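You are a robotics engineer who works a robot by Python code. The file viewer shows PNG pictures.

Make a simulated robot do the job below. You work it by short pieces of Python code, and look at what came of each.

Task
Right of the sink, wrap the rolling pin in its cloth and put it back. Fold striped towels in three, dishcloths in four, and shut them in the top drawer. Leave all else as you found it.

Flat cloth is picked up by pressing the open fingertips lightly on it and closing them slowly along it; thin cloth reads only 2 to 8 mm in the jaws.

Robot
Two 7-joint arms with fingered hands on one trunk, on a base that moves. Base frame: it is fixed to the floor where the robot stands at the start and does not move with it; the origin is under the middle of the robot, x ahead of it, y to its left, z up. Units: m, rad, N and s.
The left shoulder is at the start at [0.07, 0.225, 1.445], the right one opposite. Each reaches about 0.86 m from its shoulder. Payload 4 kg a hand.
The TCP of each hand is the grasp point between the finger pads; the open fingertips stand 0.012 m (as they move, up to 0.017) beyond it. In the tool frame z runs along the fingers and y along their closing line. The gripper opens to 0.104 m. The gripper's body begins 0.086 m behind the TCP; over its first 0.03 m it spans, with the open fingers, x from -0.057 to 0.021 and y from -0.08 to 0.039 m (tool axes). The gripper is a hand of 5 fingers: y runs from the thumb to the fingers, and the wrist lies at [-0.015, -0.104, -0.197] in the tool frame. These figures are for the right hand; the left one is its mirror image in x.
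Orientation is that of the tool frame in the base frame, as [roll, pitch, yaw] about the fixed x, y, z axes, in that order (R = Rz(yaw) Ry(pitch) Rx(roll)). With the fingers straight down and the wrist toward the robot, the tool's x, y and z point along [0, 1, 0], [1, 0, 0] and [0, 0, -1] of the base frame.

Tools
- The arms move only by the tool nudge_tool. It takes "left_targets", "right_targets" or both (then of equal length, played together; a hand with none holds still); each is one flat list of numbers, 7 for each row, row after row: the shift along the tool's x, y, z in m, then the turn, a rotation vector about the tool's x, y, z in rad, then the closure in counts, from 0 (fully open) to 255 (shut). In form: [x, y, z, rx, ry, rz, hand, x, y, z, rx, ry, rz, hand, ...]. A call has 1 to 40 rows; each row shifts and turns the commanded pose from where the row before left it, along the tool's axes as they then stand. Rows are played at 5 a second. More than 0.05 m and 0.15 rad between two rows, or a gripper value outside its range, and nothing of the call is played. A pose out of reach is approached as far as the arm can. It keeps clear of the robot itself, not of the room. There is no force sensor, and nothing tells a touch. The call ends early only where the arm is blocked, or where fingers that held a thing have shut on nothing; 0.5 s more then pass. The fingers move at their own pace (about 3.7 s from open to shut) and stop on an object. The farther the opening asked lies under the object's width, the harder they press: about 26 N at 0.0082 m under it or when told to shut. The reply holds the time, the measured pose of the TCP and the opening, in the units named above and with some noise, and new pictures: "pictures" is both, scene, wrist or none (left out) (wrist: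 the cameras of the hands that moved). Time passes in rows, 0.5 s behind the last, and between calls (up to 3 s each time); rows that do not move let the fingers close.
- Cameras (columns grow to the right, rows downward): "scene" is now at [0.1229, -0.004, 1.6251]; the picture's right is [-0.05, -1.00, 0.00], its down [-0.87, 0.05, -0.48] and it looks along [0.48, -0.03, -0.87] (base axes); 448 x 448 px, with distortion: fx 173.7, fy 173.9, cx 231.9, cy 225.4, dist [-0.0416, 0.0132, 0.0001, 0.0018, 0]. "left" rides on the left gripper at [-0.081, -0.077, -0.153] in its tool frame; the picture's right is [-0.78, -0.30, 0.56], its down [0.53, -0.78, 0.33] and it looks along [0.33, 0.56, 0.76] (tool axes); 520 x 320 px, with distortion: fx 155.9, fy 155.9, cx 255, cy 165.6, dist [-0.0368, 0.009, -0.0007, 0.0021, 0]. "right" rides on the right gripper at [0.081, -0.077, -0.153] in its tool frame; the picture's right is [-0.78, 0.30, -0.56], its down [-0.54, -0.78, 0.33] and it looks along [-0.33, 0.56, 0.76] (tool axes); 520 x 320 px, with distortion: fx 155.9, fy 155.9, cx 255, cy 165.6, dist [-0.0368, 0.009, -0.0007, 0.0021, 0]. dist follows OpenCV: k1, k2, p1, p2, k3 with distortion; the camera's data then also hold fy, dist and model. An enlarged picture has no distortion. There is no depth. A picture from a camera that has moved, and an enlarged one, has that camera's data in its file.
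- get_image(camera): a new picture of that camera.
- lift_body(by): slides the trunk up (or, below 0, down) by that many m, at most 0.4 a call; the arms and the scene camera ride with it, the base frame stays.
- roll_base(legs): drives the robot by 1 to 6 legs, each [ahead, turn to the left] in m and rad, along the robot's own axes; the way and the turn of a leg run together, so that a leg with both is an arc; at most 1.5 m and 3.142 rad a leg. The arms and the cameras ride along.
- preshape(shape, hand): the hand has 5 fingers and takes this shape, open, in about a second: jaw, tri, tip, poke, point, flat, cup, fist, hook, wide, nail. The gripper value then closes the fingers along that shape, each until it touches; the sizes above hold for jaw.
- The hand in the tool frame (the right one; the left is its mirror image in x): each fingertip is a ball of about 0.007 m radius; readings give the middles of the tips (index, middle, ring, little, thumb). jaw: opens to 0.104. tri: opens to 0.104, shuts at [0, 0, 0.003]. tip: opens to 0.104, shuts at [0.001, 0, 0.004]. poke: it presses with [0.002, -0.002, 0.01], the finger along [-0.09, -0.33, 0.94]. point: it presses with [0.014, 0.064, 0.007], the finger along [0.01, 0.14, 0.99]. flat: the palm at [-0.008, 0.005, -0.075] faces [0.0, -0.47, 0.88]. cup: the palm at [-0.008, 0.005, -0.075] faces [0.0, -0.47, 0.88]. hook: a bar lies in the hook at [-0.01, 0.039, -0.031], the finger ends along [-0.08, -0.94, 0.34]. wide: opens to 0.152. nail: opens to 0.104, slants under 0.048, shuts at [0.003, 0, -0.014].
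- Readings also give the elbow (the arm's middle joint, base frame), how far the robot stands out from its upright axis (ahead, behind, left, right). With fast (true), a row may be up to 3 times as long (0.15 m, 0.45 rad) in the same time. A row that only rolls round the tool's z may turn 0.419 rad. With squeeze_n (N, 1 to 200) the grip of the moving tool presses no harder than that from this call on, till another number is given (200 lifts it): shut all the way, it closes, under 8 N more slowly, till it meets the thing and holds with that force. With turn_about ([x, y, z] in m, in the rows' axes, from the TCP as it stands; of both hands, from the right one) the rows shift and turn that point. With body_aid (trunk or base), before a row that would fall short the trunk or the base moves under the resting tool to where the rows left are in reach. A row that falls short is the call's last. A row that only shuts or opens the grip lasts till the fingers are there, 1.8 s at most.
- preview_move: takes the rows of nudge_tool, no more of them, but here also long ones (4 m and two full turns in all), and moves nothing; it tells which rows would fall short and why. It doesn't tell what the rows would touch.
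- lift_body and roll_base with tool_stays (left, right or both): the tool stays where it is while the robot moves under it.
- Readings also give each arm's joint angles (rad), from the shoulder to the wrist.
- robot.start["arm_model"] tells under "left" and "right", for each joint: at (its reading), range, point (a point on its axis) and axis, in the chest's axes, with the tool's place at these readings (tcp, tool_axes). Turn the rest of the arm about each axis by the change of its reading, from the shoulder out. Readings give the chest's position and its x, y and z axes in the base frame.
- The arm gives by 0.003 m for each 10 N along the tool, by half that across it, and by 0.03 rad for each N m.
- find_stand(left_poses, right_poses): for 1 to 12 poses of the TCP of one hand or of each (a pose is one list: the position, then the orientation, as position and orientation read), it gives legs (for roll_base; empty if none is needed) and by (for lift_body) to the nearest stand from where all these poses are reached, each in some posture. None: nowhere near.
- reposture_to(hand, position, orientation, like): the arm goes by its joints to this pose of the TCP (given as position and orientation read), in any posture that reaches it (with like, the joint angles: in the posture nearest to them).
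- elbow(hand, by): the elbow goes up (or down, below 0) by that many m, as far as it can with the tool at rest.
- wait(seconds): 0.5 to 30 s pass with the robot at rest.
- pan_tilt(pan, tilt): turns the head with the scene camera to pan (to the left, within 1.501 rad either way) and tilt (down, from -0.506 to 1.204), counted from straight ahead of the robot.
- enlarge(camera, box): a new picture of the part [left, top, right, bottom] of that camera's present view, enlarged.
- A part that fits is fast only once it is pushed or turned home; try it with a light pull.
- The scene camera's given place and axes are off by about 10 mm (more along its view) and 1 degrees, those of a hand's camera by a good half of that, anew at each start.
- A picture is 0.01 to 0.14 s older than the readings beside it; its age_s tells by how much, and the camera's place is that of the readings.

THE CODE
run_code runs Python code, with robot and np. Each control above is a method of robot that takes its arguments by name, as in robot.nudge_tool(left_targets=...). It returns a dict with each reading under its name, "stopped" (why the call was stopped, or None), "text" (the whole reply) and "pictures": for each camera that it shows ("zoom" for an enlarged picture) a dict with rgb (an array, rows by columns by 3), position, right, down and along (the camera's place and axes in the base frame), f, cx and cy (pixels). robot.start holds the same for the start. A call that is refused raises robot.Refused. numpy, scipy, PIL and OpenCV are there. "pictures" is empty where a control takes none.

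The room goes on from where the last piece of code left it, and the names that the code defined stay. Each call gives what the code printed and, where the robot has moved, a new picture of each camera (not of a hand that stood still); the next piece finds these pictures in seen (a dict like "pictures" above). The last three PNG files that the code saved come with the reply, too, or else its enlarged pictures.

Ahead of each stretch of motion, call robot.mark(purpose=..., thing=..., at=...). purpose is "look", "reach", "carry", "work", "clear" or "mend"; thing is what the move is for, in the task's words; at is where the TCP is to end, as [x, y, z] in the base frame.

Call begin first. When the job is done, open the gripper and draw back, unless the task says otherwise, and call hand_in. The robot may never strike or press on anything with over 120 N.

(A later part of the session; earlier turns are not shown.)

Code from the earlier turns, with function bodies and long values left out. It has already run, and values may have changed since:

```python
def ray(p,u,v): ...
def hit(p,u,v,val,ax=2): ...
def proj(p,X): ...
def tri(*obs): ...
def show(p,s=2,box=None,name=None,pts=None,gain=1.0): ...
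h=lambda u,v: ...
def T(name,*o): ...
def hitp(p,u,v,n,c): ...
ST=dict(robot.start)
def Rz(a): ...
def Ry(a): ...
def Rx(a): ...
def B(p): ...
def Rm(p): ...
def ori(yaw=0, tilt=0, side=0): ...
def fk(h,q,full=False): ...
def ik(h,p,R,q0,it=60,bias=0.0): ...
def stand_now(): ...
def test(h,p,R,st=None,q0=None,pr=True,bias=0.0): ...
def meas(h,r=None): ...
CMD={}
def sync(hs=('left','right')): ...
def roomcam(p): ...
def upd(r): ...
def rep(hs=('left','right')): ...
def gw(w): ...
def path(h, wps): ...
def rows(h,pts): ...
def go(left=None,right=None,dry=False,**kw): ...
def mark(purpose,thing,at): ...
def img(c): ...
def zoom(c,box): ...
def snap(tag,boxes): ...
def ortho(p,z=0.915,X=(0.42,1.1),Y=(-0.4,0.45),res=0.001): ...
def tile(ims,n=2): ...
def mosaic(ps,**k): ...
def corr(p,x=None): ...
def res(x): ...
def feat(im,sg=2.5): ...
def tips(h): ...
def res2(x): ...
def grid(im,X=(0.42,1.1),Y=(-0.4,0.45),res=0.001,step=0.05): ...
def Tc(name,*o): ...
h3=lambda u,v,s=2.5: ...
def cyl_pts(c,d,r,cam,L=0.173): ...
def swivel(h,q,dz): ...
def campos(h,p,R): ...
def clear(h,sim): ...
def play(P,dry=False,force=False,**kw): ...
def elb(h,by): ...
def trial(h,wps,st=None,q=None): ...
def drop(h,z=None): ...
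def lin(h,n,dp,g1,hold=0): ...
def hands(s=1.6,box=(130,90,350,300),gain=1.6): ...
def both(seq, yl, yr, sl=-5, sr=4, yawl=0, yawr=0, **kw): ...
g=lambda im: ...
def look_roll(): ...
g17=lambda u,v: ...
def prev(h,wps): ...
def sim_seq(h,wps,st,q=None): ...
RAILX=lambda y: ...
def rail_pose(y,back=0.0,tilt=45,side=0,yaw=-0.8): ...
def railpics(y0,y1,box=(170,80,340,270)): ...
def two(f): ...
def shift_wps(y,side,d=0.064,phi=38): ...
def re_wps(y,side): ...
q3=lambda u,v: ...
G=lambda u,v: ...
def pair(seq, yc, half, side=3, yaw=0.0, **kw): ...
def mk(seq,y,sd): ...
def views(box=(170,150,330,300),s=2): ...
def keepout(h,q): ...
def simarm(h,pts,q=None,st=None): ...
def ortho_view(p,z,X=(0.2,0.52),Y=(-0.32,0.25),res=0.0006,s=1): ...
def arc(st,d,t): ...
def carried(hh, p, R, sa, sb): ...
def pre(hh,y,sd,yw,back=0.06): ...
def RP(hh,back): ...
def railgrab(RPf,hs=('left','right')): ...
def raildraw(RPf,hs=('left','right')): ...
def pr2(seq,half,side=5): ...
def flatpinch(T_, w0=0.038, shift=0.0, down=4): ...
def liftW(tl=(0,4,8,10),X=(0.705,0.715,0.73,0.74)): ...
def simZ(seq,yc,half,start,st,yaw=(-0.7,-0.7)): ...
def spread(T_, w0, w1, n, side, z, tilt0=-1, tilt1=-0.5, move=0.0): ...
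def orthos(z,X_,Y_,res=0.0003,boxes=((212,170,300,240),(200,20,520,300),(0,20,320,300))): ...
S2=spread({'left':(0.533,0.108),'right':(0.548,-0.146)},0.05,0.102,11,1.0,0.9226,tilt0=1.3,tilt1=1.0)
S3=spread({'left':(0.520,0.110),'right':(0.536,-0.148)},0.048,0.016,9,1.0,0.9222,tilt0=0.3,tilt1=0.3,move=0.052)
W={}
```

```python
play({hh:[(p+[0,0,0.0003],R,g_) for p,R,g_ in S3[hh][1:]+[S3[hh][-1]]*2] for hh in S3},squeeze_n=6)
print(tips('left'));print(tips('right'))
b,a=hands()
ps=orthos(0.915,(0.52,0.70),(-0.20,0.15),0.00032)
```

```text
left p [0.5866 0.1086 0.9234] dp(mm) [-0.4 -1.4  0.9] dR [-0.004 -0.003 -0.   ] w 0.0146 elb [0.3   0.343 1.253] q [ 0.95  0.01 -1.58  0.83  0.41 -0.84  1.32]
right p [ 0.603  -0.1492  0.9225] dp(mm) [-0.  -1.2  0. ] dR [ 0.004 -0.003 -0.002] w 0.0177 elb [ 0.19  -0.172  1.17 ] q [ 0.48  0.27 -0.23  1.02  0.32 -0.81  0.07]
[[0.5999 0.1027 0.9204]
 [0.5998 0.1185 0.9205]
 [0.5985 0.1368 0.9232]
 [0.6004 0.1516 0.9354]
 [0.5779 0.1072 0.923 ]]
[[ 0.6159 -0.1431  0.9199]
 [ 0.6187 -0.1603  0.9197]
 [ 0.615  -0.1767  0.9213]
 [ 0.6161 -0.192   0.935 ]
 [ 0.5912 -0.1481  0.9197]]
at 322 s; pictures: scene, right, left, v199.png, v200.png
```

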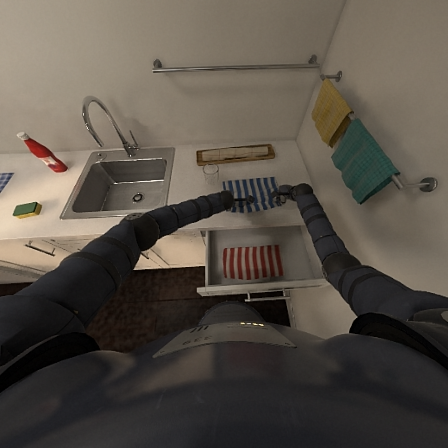

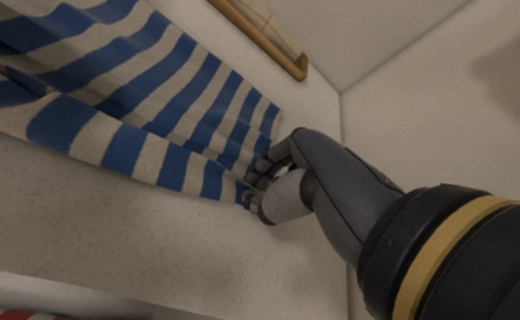

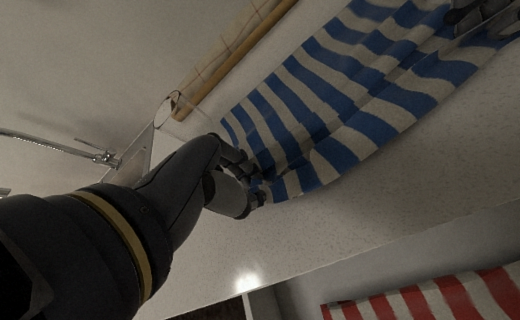

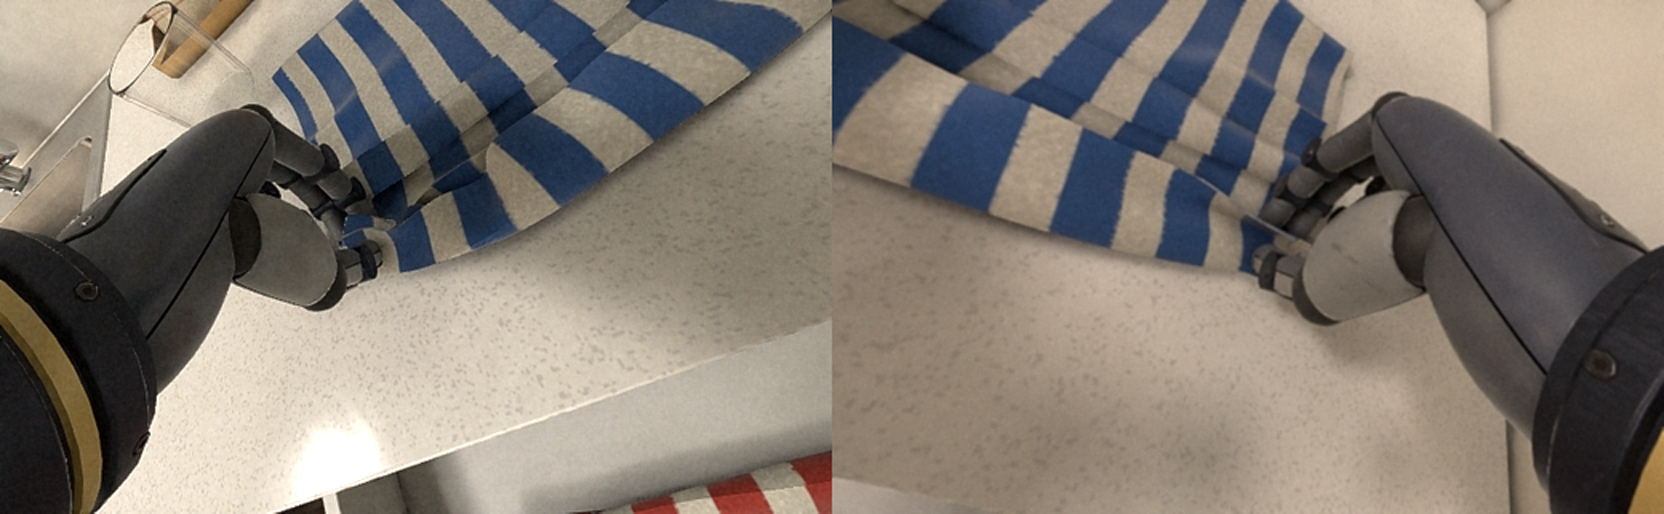

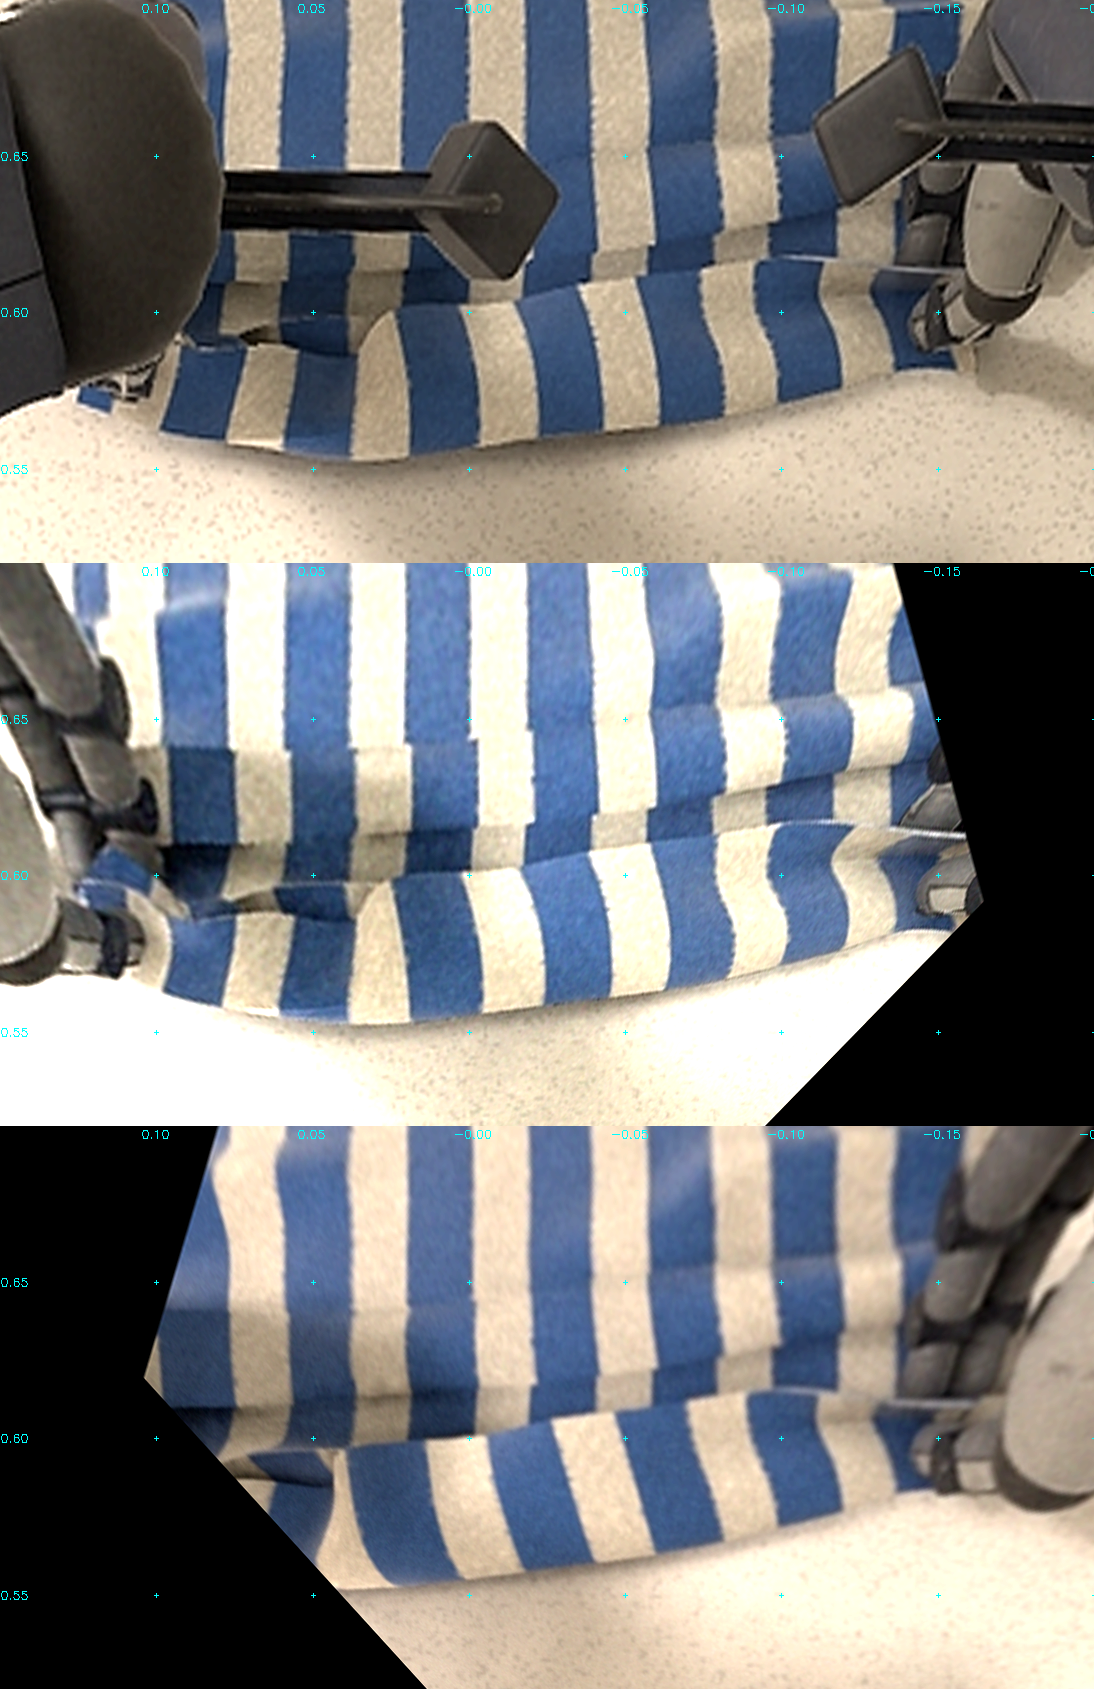

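```python
bl=zoom('left',(228,160,308,220));ar=zoom('right',(205,160,285,220))
show(np.hstack([bl['rgb'],ar['rgb']]),1.7,gain=2.3)
bl2=zoom('left',(420,0,520,80));ar2=zoom('right',(0,30,120,150))
show(np.hstack([bl2['rgb'],ar2['rgb']]),1.7,gain=2.2)
z2=zoom('scene',(255,180,300,222));show(z2,1.8,gain=1.7)
```

```text
at 322 s; pictures: v201.png, v202.png, v203.png
```

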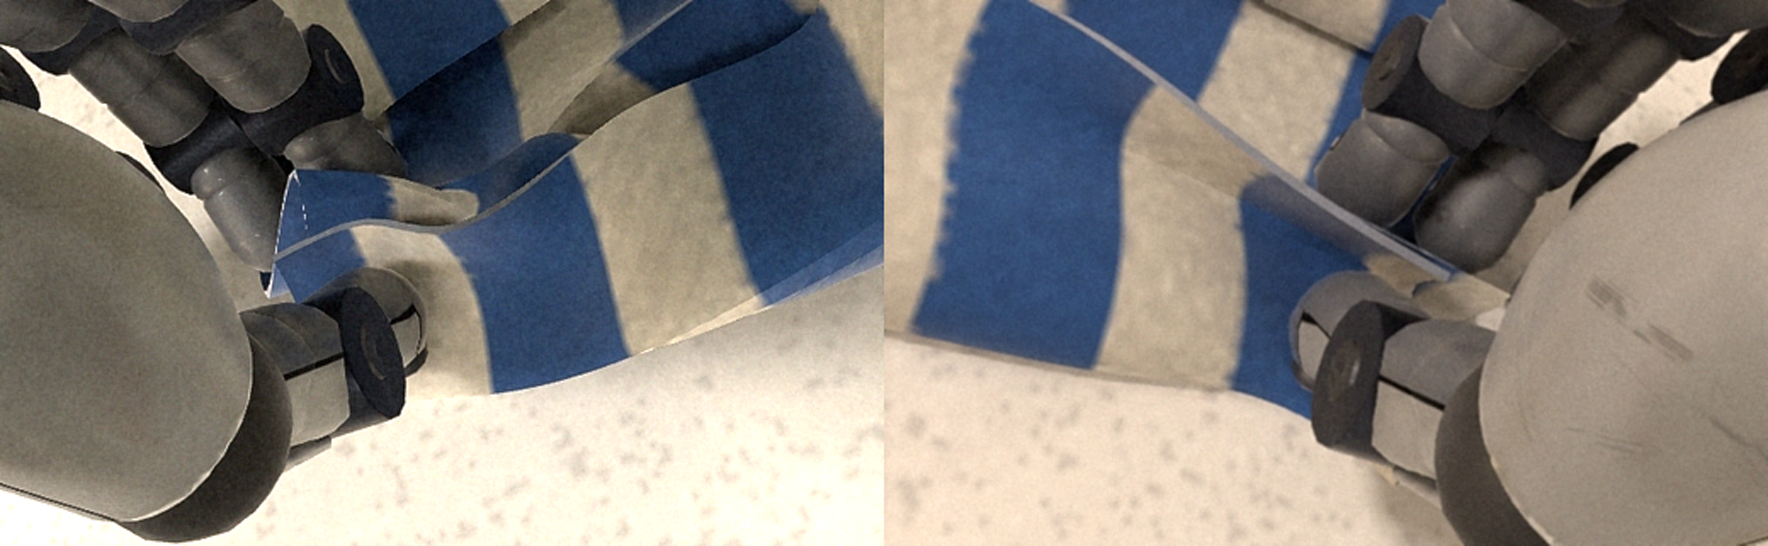

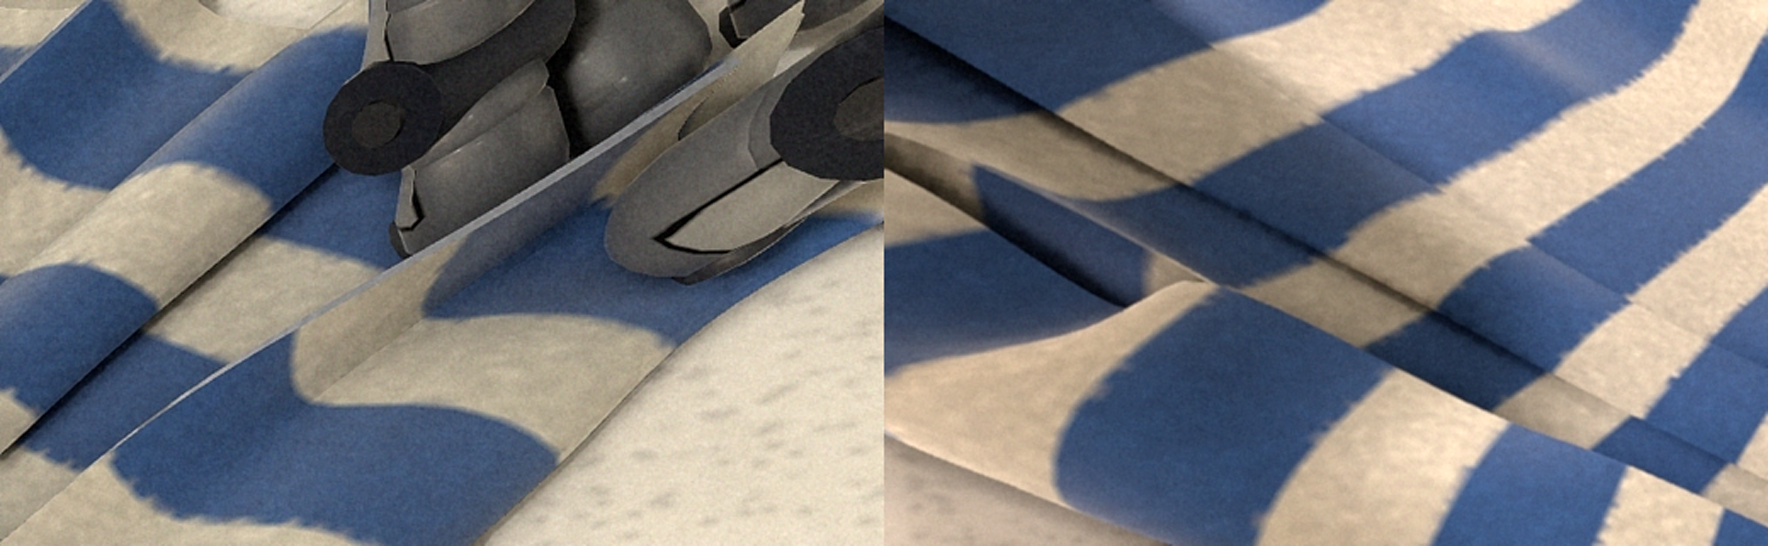

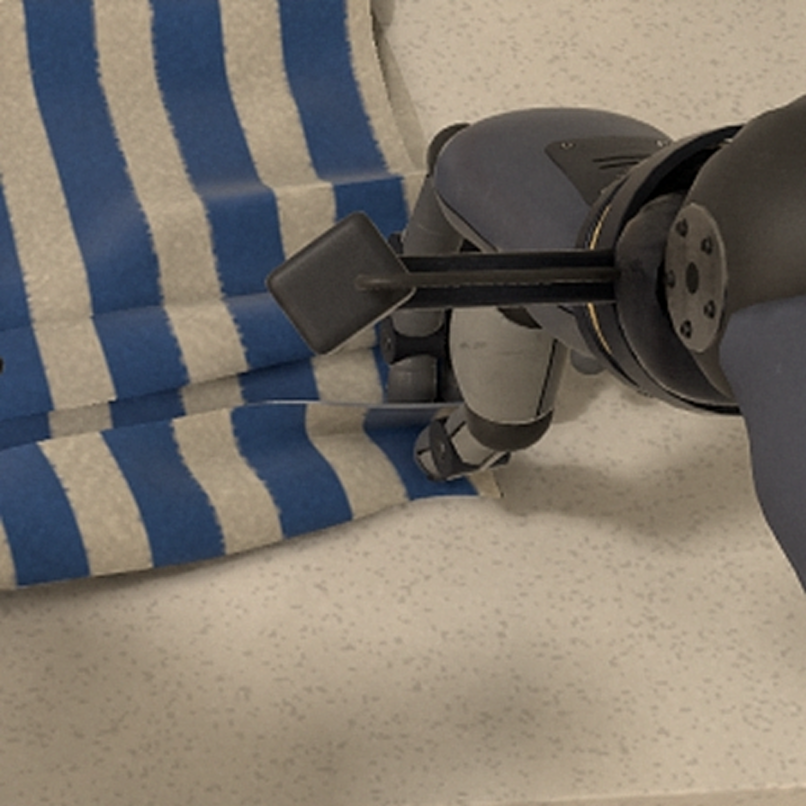

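```python
Rl_=ori(-0.7,-3,-1);Rr_=ori(-0.7,-3,1);wv=0.088
W={}
for hh,y,R_,xf in(('left',0.102,Rl_,0.664),('right',-0.125,Rr_,0.672)):
    p,R=CMD[hh];x=xf-wv/2-0.007
    W[hh]=[(2,p+[-0.004,0,0.006],R,gw(0.026)),(3,p+[-0.004,0,0.035],R,gw(0.04)),(6,[x,y,0.95],R_,gw(wv)),(1,[x,y,0.945],None,None),(3,[x,y,0.9262],None,None),(1,[x,y,0.9262],None,None)]
go(dry=True,**W)
mark('mend','blue striped towel: hang the creased hem over the edge',[0.617,-0.01,0.9262])
go(**W)
print(tips('left'));print(tips('right'))
ps=orthos(0.915,(0.50,0.70),(-0.20,0.15),0.00035)
```

```text
left wall 0.438 rail 0.366 ikerr 0.000 end elbow [0.3012 0.2942 1.2669] q [ 0.99 -0.14 -1.53  0.5   0.6  -0.74  1.08] min|q6| 0.74
right wall 0.124 rail 0.071 ikerr 0.000 end elbow [ 0.2226 -0.1585  1.1887] q [ 0.6   0.23 -0.31  0.89  0.32 -0.84  0.12] min|q6| 0.82
cam gap 0.07107160852793774
left rows 16 step 0.013 turn 0.014
right rows 16 step 0.013 turn 0.014
every row is in reach
left p [0.6123 0.1008 0.9269] dp(mm) [-0.7 -1.2  0.7] dR [-0.001 -0.002 -0.   ] w 0.088 elb [0.301 0.294 1.267] q [ 0.99 -0.14 -1.53  0.51  0.6  -0.74  1.08]
right p [ 0.6213 -0.1266  0.9263] dp(mm) [ 0.3 -1.6  0.1] dR [-0.001 -0.009 -0.004] w 0.089 elb [ 0.22  -0.153  1.186] q [ 0.59  0.21 -0.26  0.89  0.29 -0.84  0.09]
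[[0.6625 0.0938 0.9196]
 [0.6633 0.1108 0.9204]
 [0.6637 0.128  0.9228]
 [0.6648 0.1438 0.9387]
 [0.5606 0.1008 0.9269]]
[[ 0.6719 -0.1216  0.9203]
 [ 0.6723 -0.139   0.9196]
 [ 0.6716 -0.155   0.923 ]
 [ 0.6724 -0.1704  0.9392]
 [ 0.5691 -0.1264  0.9259]]
at 325 s; pictures: scene, right, left, v204.png
```

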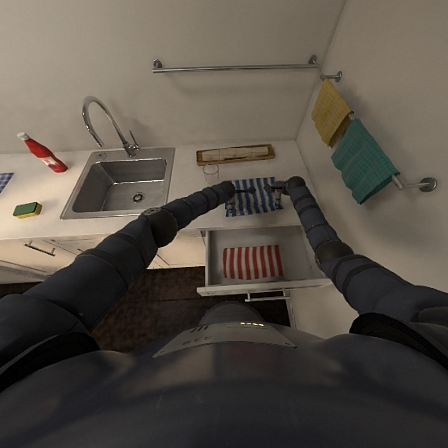

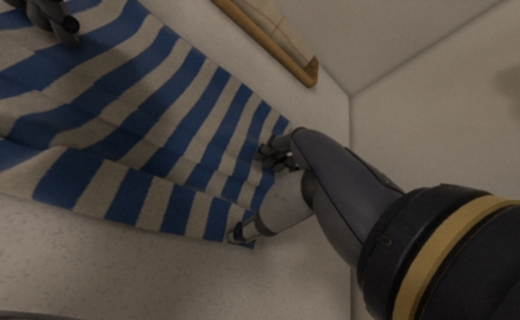

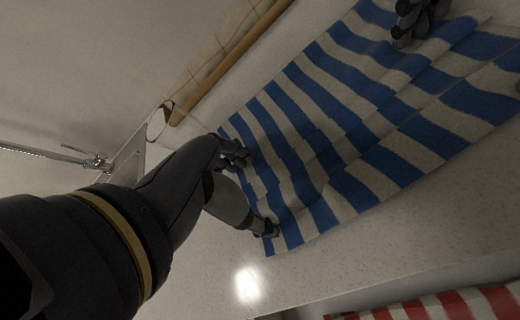

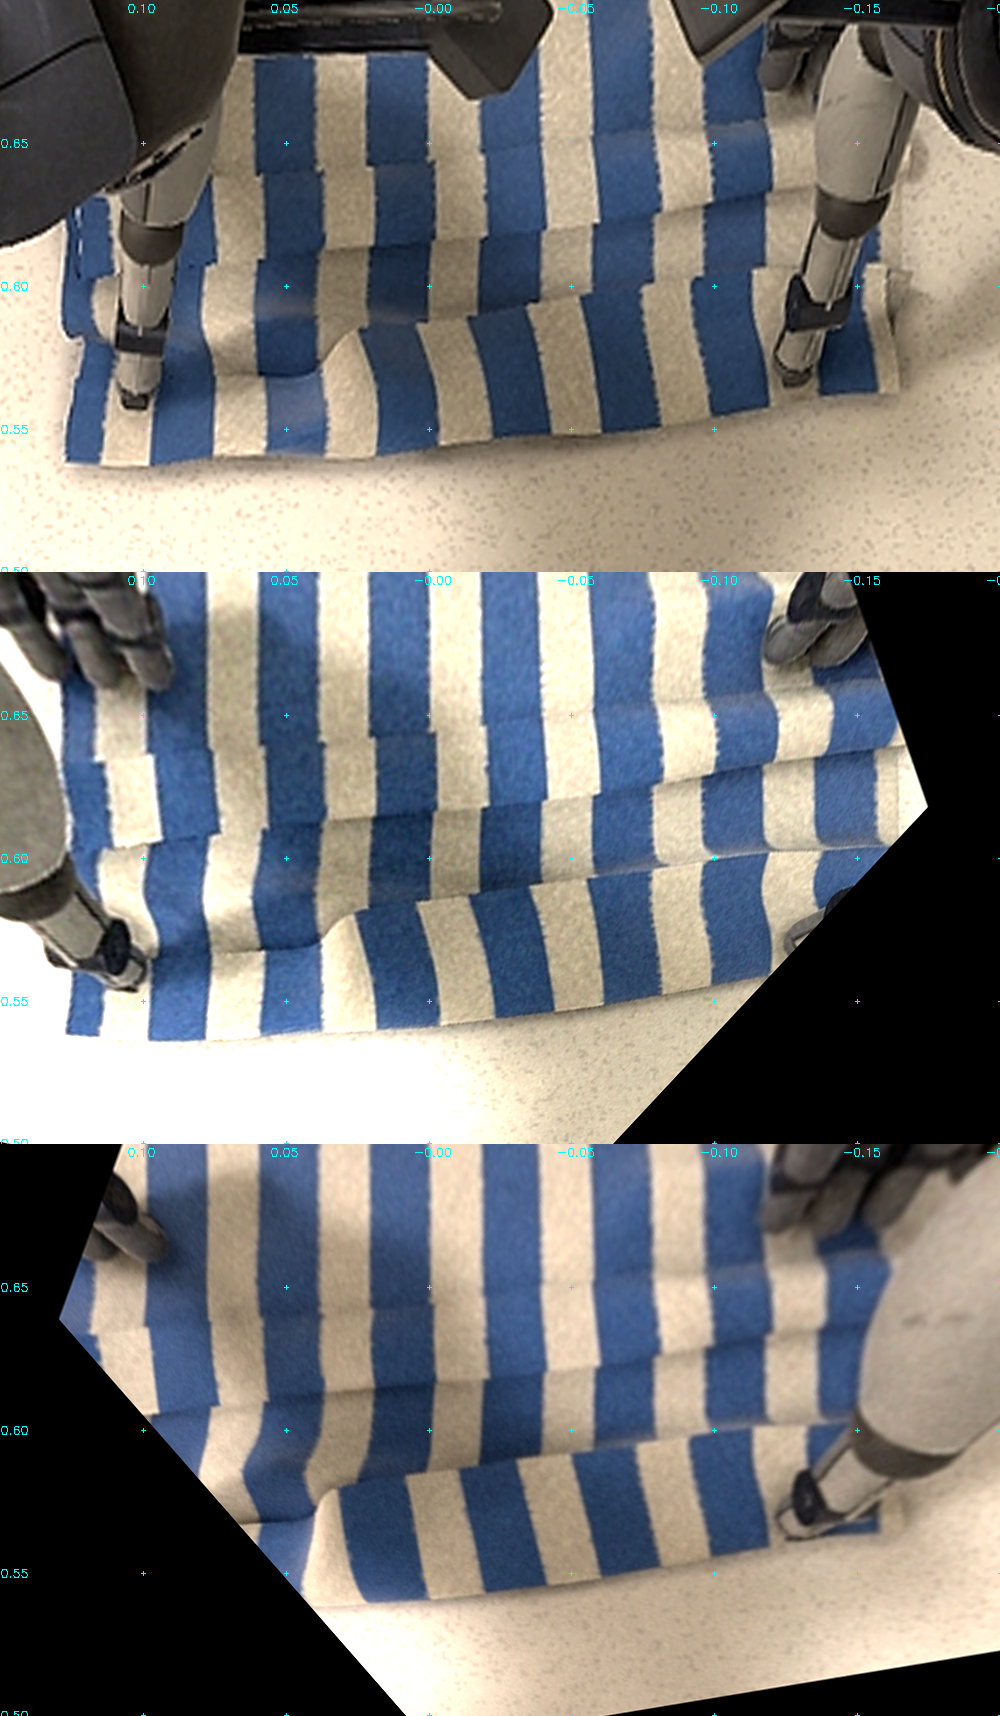

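```python
mark('mend','blue striped towel: hang the creased hem over the edge',[0.452,-0.01,0.926])
go(left=[(10,[0.453,0.102,0.9258],None,None)],right=[(10,[0.453,-0.125,0.9258],None,None)])
zs,b,a=views((205,180,305,280),1.4)
```

```text
left p [0.4533 0.1012 0.9261] dp(mm) [ 0.3 -0.8  0.3] dR [ 0.    -0.006 -0.   ] w 0.0877 elb [0.281 0.403 1.232] q [ 0.87  0.19 -1.66  1.4   0.27 -1.18  1.57]
right p [ 0.4532 -0.1261  0.9261] dp(mm) [ 0.2 -1.1  0.3] dR [-0.002 -0.007 -0.002] w 0.0883 elb [ 0.051 -0.195  1.133] q [ 0.02  0.35 -0.18  1.66  0.22 -1.02  0.24]
at 328 s; pictures: scene, right, left, v205.png, v206.png
```

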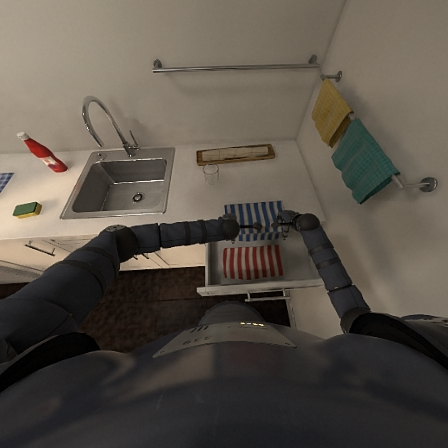

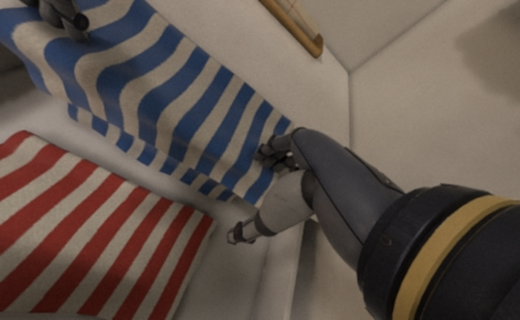

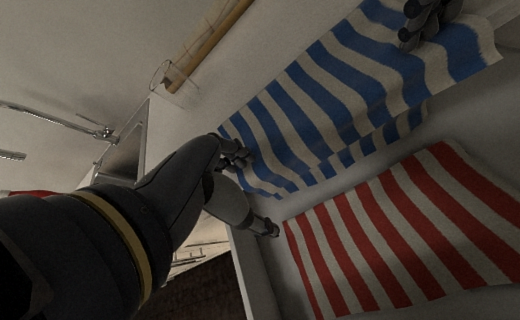

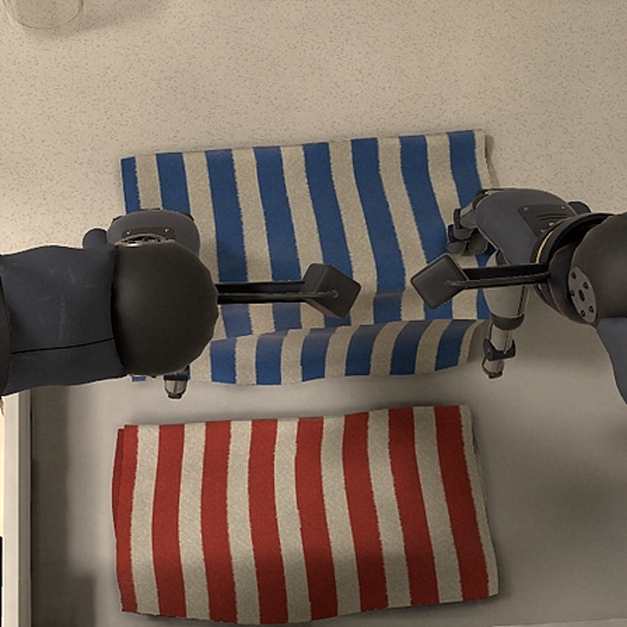

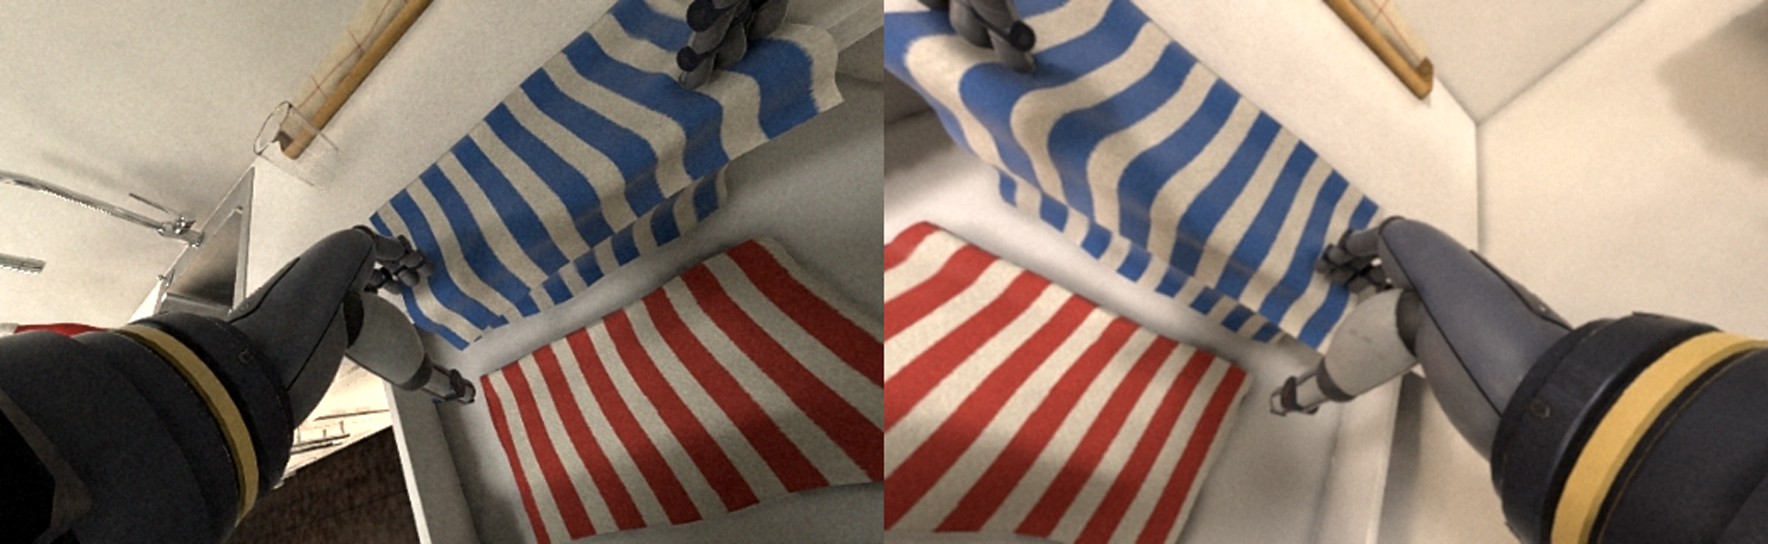

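```python
z2=zoom('scene',(218,205,292,255));show(z2,1.8,gain=1.9)
bl=zoom('left',(235,40,500,220));ar=zoom('right',(20,40,285,220))
show(bl,2.6,gain=2.4);show(ar,2.6,gain=2.0)
```

```text
at 330 s; pictures: v207.png, v208.png, v209.png
```

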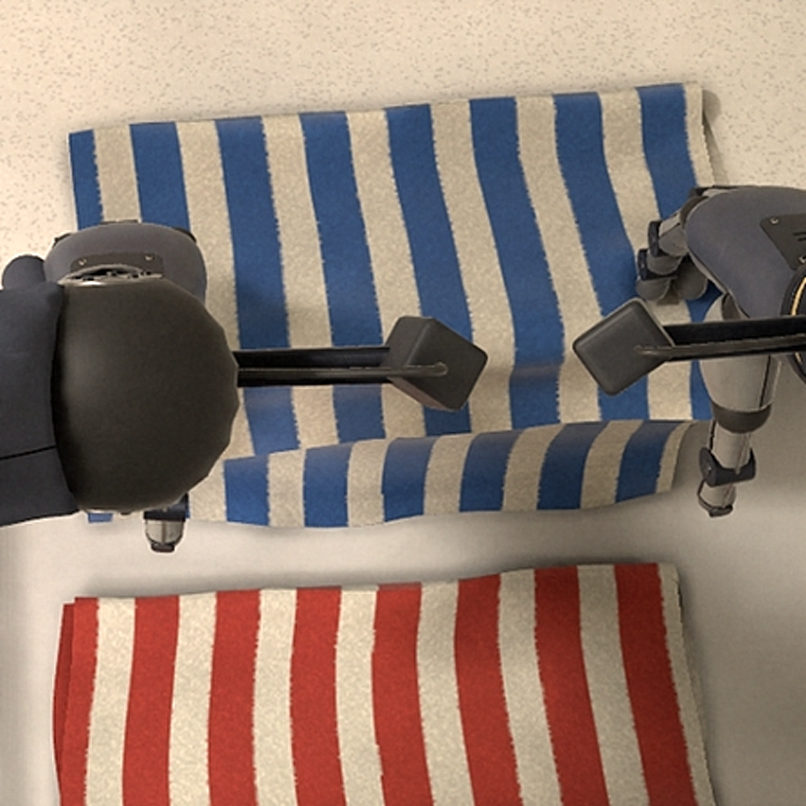

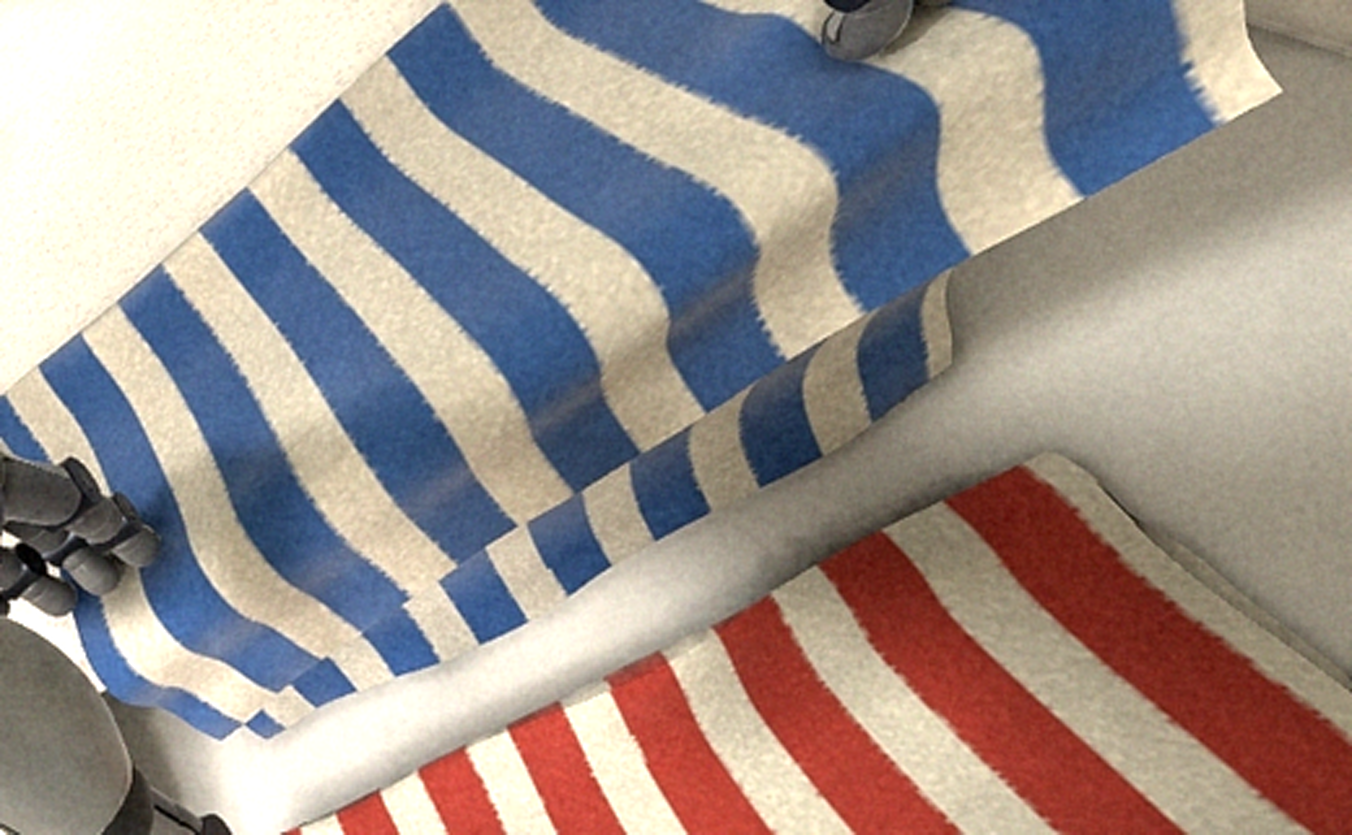

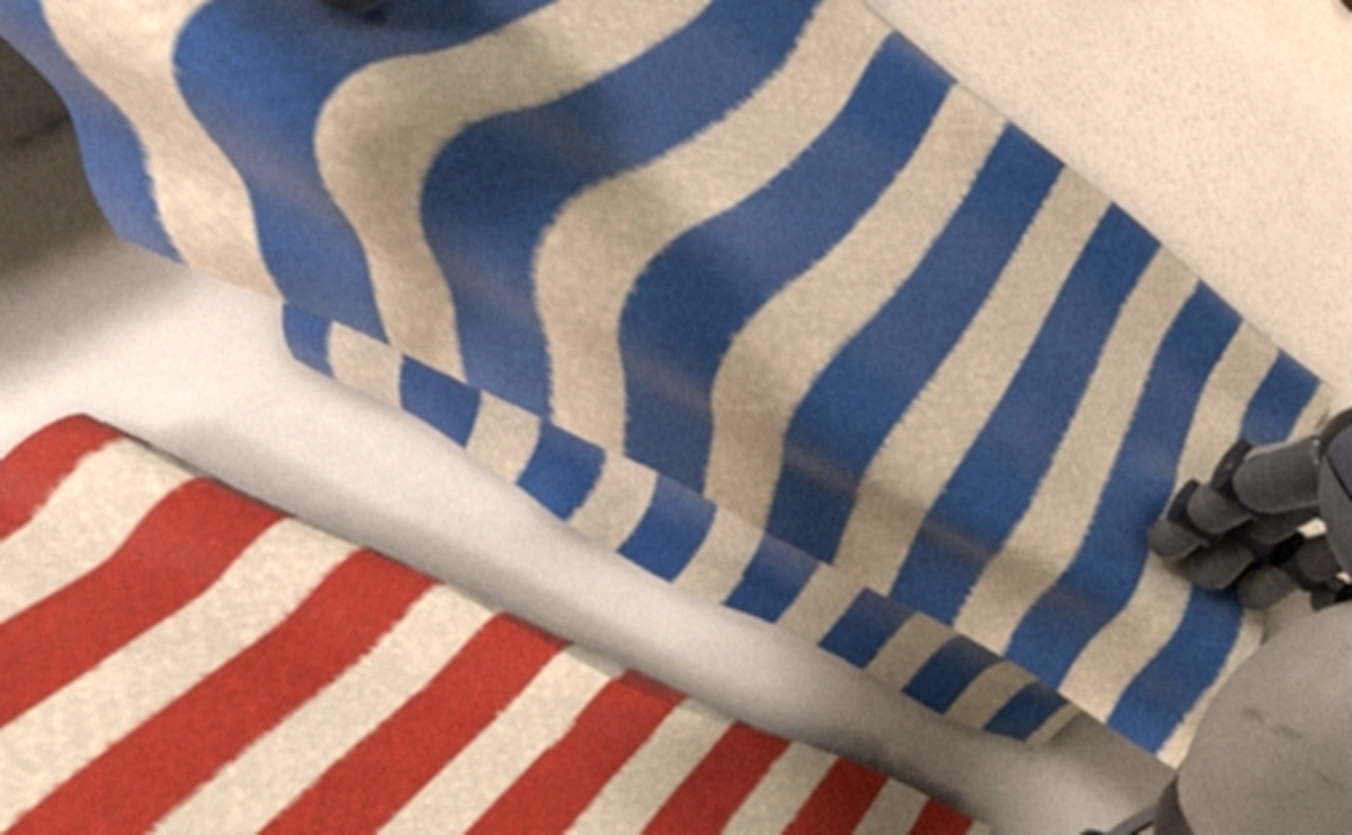

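```python
W=dict(left=[(12,[0.622,0.100,0.9258],None,None)],right=[(12,[0.622,-0.127,0.9258],None,None)])
go(dry=True,**W)
mark('mend','blue striped towel: slide it back onto the counter',[0.622,-0.01,0.926])
go(**W)
ps=orthos(0.914,(0.47,0.67),(-0.20,0.15),0.00035)
b,a=hands()
```

```text
left wall 0.436 rail 0.366 ikerr 0.000 end elbow [0.297  0.2686 1.2725] q [ 1.   -0.22 -1.51  0.34  0.65 -0.67  0.98] min|q6| 0.67
right wall 0.110 rail 0.090 ikerr 0.000 end elbow [ 0.2237 -0.1583  1.1894] q [ 0.6   0.23 -0.31  0.88  0.32 -0.84  0.11] min|q6| 0.84
cam gap 0.07040281103328969
left rows 12 step 0.021 turn 0.000
right rows 12 step 0.021 turn 0.000
every row is in reach
left p [0.6216 0.0993 0.9266] dp(mm) [-0.4 -0.7  0.8] dR [ 0.    -0.005 -0.002] w 0.0887 elb [0.298 0.269 1.273] q [ 1.   -0.22 -1.53  0.34  0.66 -0.67  1.  ]
right p [ 0.622  -0.1287  0.9262] dp(mm) [ 0.  -1.7  0.4] dR [-0.    -0.005 -0.002] w 0.0887 elb [ 0.222 -0.154  1.188] q [ 0.6   0.21 -0.26  0.88  0.29 -0.84  0.08]
at 333 s; pictures: scene, right, left, v210.png, v211.png
```

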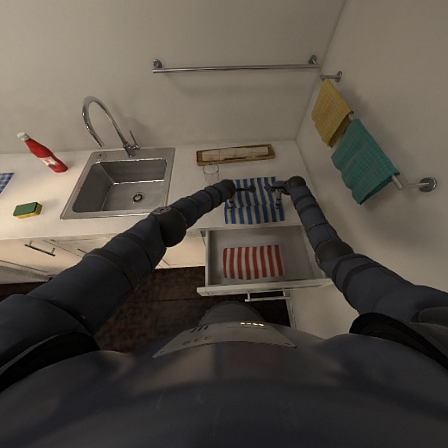

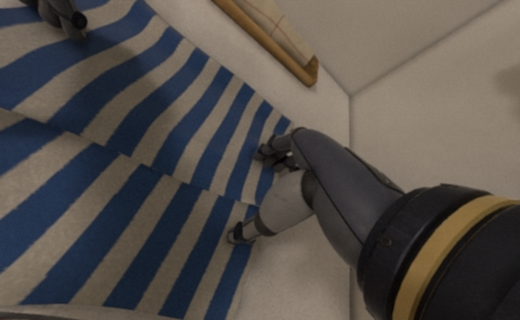

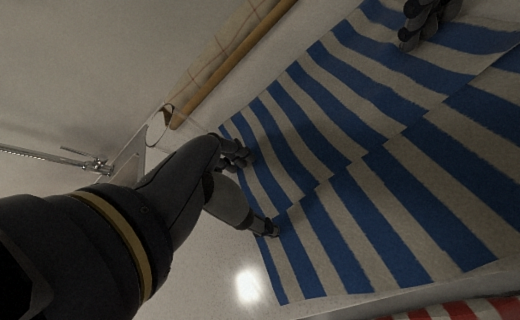

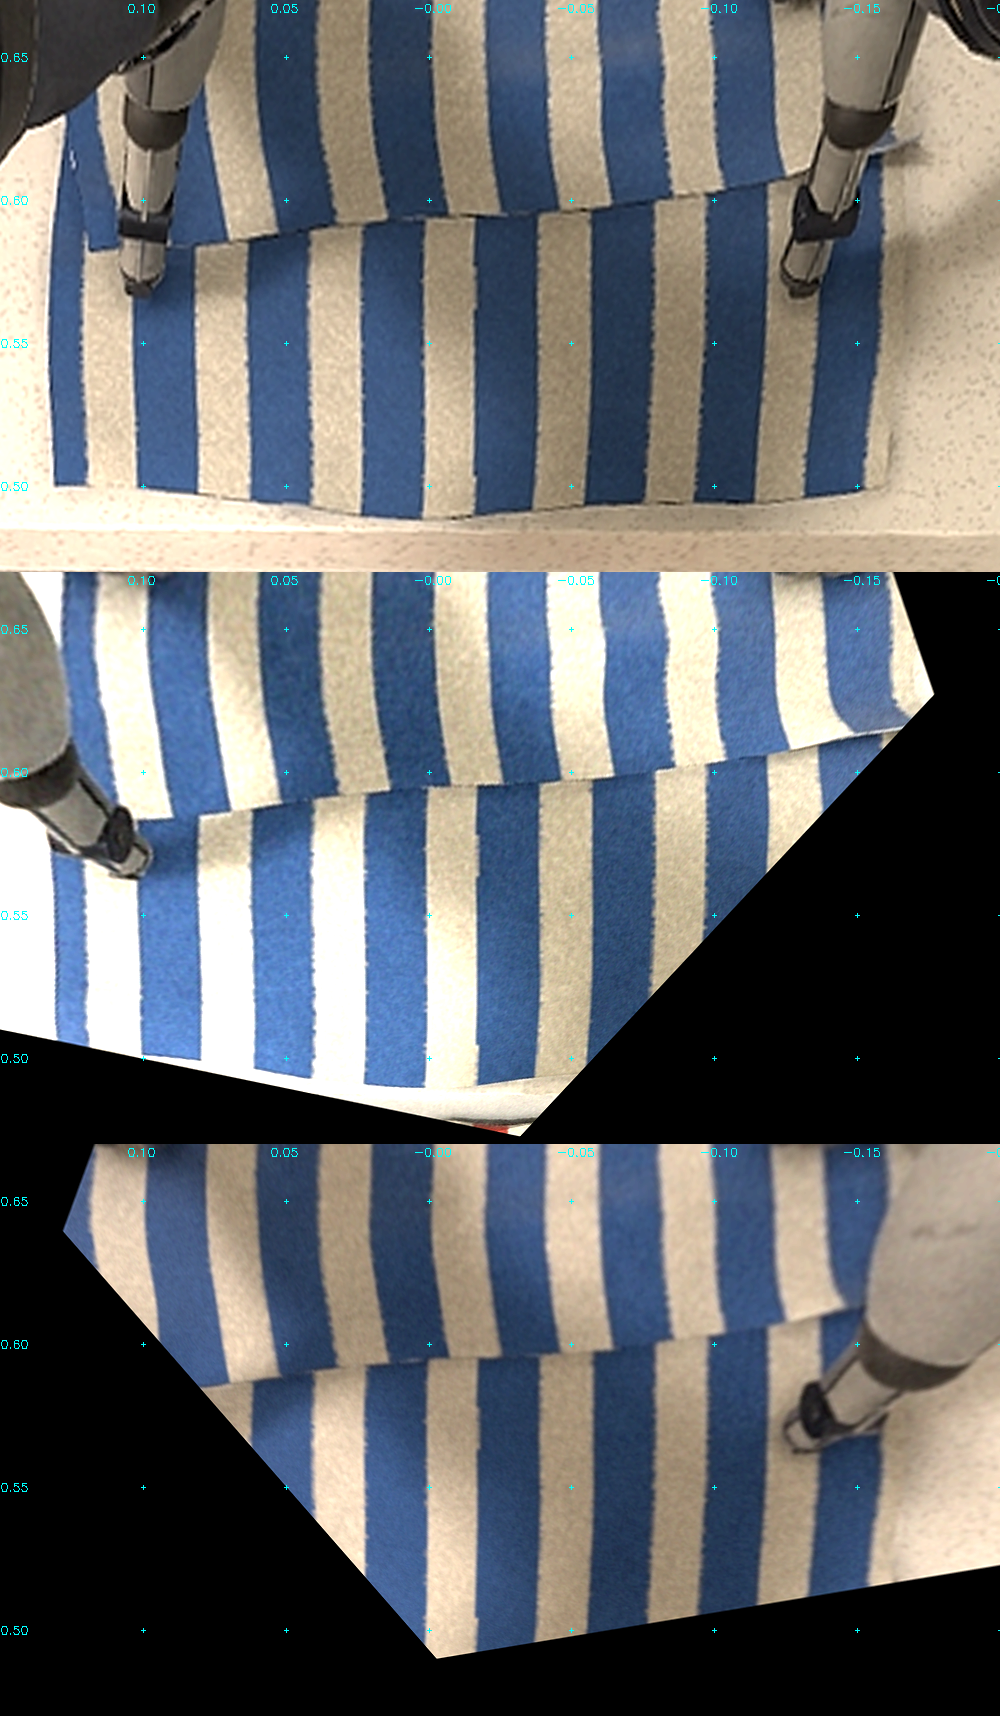

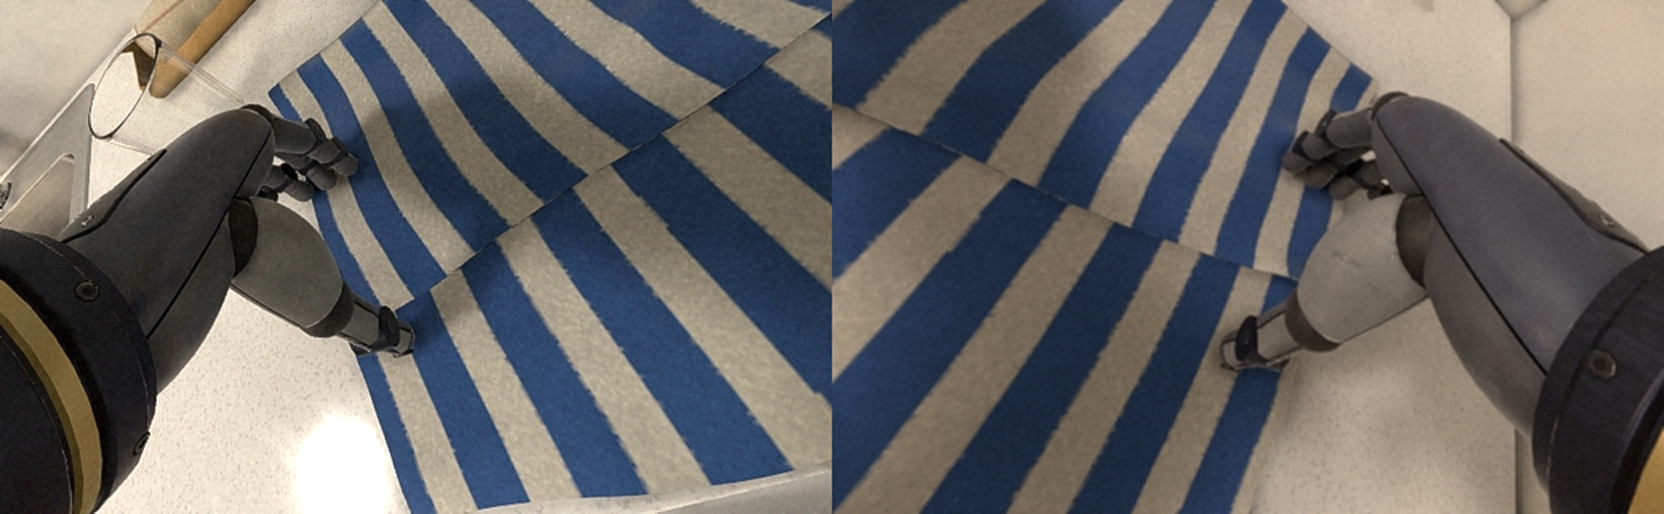

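```python
RL=ori(-0.7,1.2,-1);RR=ori(-0.7,1.2,1)
W={}
for hh,y,R_ in(('left',0.118,RL),('right',-0.147,RR)):
    p,R=CMD[hh]
    W[hh]=[(2,p+[-0.002,0,0.02],R,None),(7,[0.537,y,0.942],R_,gw(0.042))]
mark('reach','blue striped towel: corners of the lower hem',[0.537,-0.015,0.9207])
go(**W)
flatpinch({'left':([0.537,0.118,0.9207],RL),'right':([0.536,-0.147,0.9207],RR)},0.042,0.0)
for hh in('left','right'): print(ST[hh+'_fingertips'])
bl=zoom('left',(215,120,335,240));ar=zoom('right',(185,120,305,240))
show(np.hstack([bl['rgb'],ar['rgb']]),1.5,gain=2.0)
```

```text
left p [0.5374 0.1166 0.9419] dp(mm) [ 0.4 -1.4 -0.1] dR [-0.001  0.001  0.002] w 0.0425 elb [0.299 0.393 1.253] q [ 0.95  0.16 -1.63  1.19  0.32 -1.02  1.48]
right p [ 0.5369 -0.1484  0.9418] dp(mm) [-0.1 -1.4 -0.2] dR [-0.     0.001 -0.004] w 0.0412 elb [ 0.119 -0.193  1.146] q [ 0.24  0.34 -0.19  1.41  0.29 -0.94  0.16]
left p [0.5374 0.1166 0.9217] dp(mm) [ 0.4 -1.4  1. ] dR [-0.001  0.     0.002] w 0.0152 elb [0.295 0.384 1.247] q [ 0.94  0.13 -1.66  1.12  0.31 -0.97  1.5 ]
right p [ 0.5361 -0.1482  0.9217] dp(mm) [ 0.1 -1.2  1. ] dR [-0.     0.    -0.004] w 0.0174 elb [ 0.119 -0.189  1.144] q [ 0.24  0.32 -0.2   1.35  0.28 -0.88  0.15]
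[[-0.0059, 0.0106, 0.0029], [0.0099, 0.0137, 0.0029], [0.0282, 0.0099, 0.0], [0.0426, 0.0121, -0.0127], [-0.0005, -0.0075, 0.0008]]
[[0.0056, 0.0124, 0.0034], [-0.011, 0.014, 0.0032], [-0.0269, 0.0117, -0.0008], [-0.0421, 0.0136, -0.012], [0.0007, -0.0085, 0.0003]]
at 340 s; pictures: scene, right, left, v212.png
```

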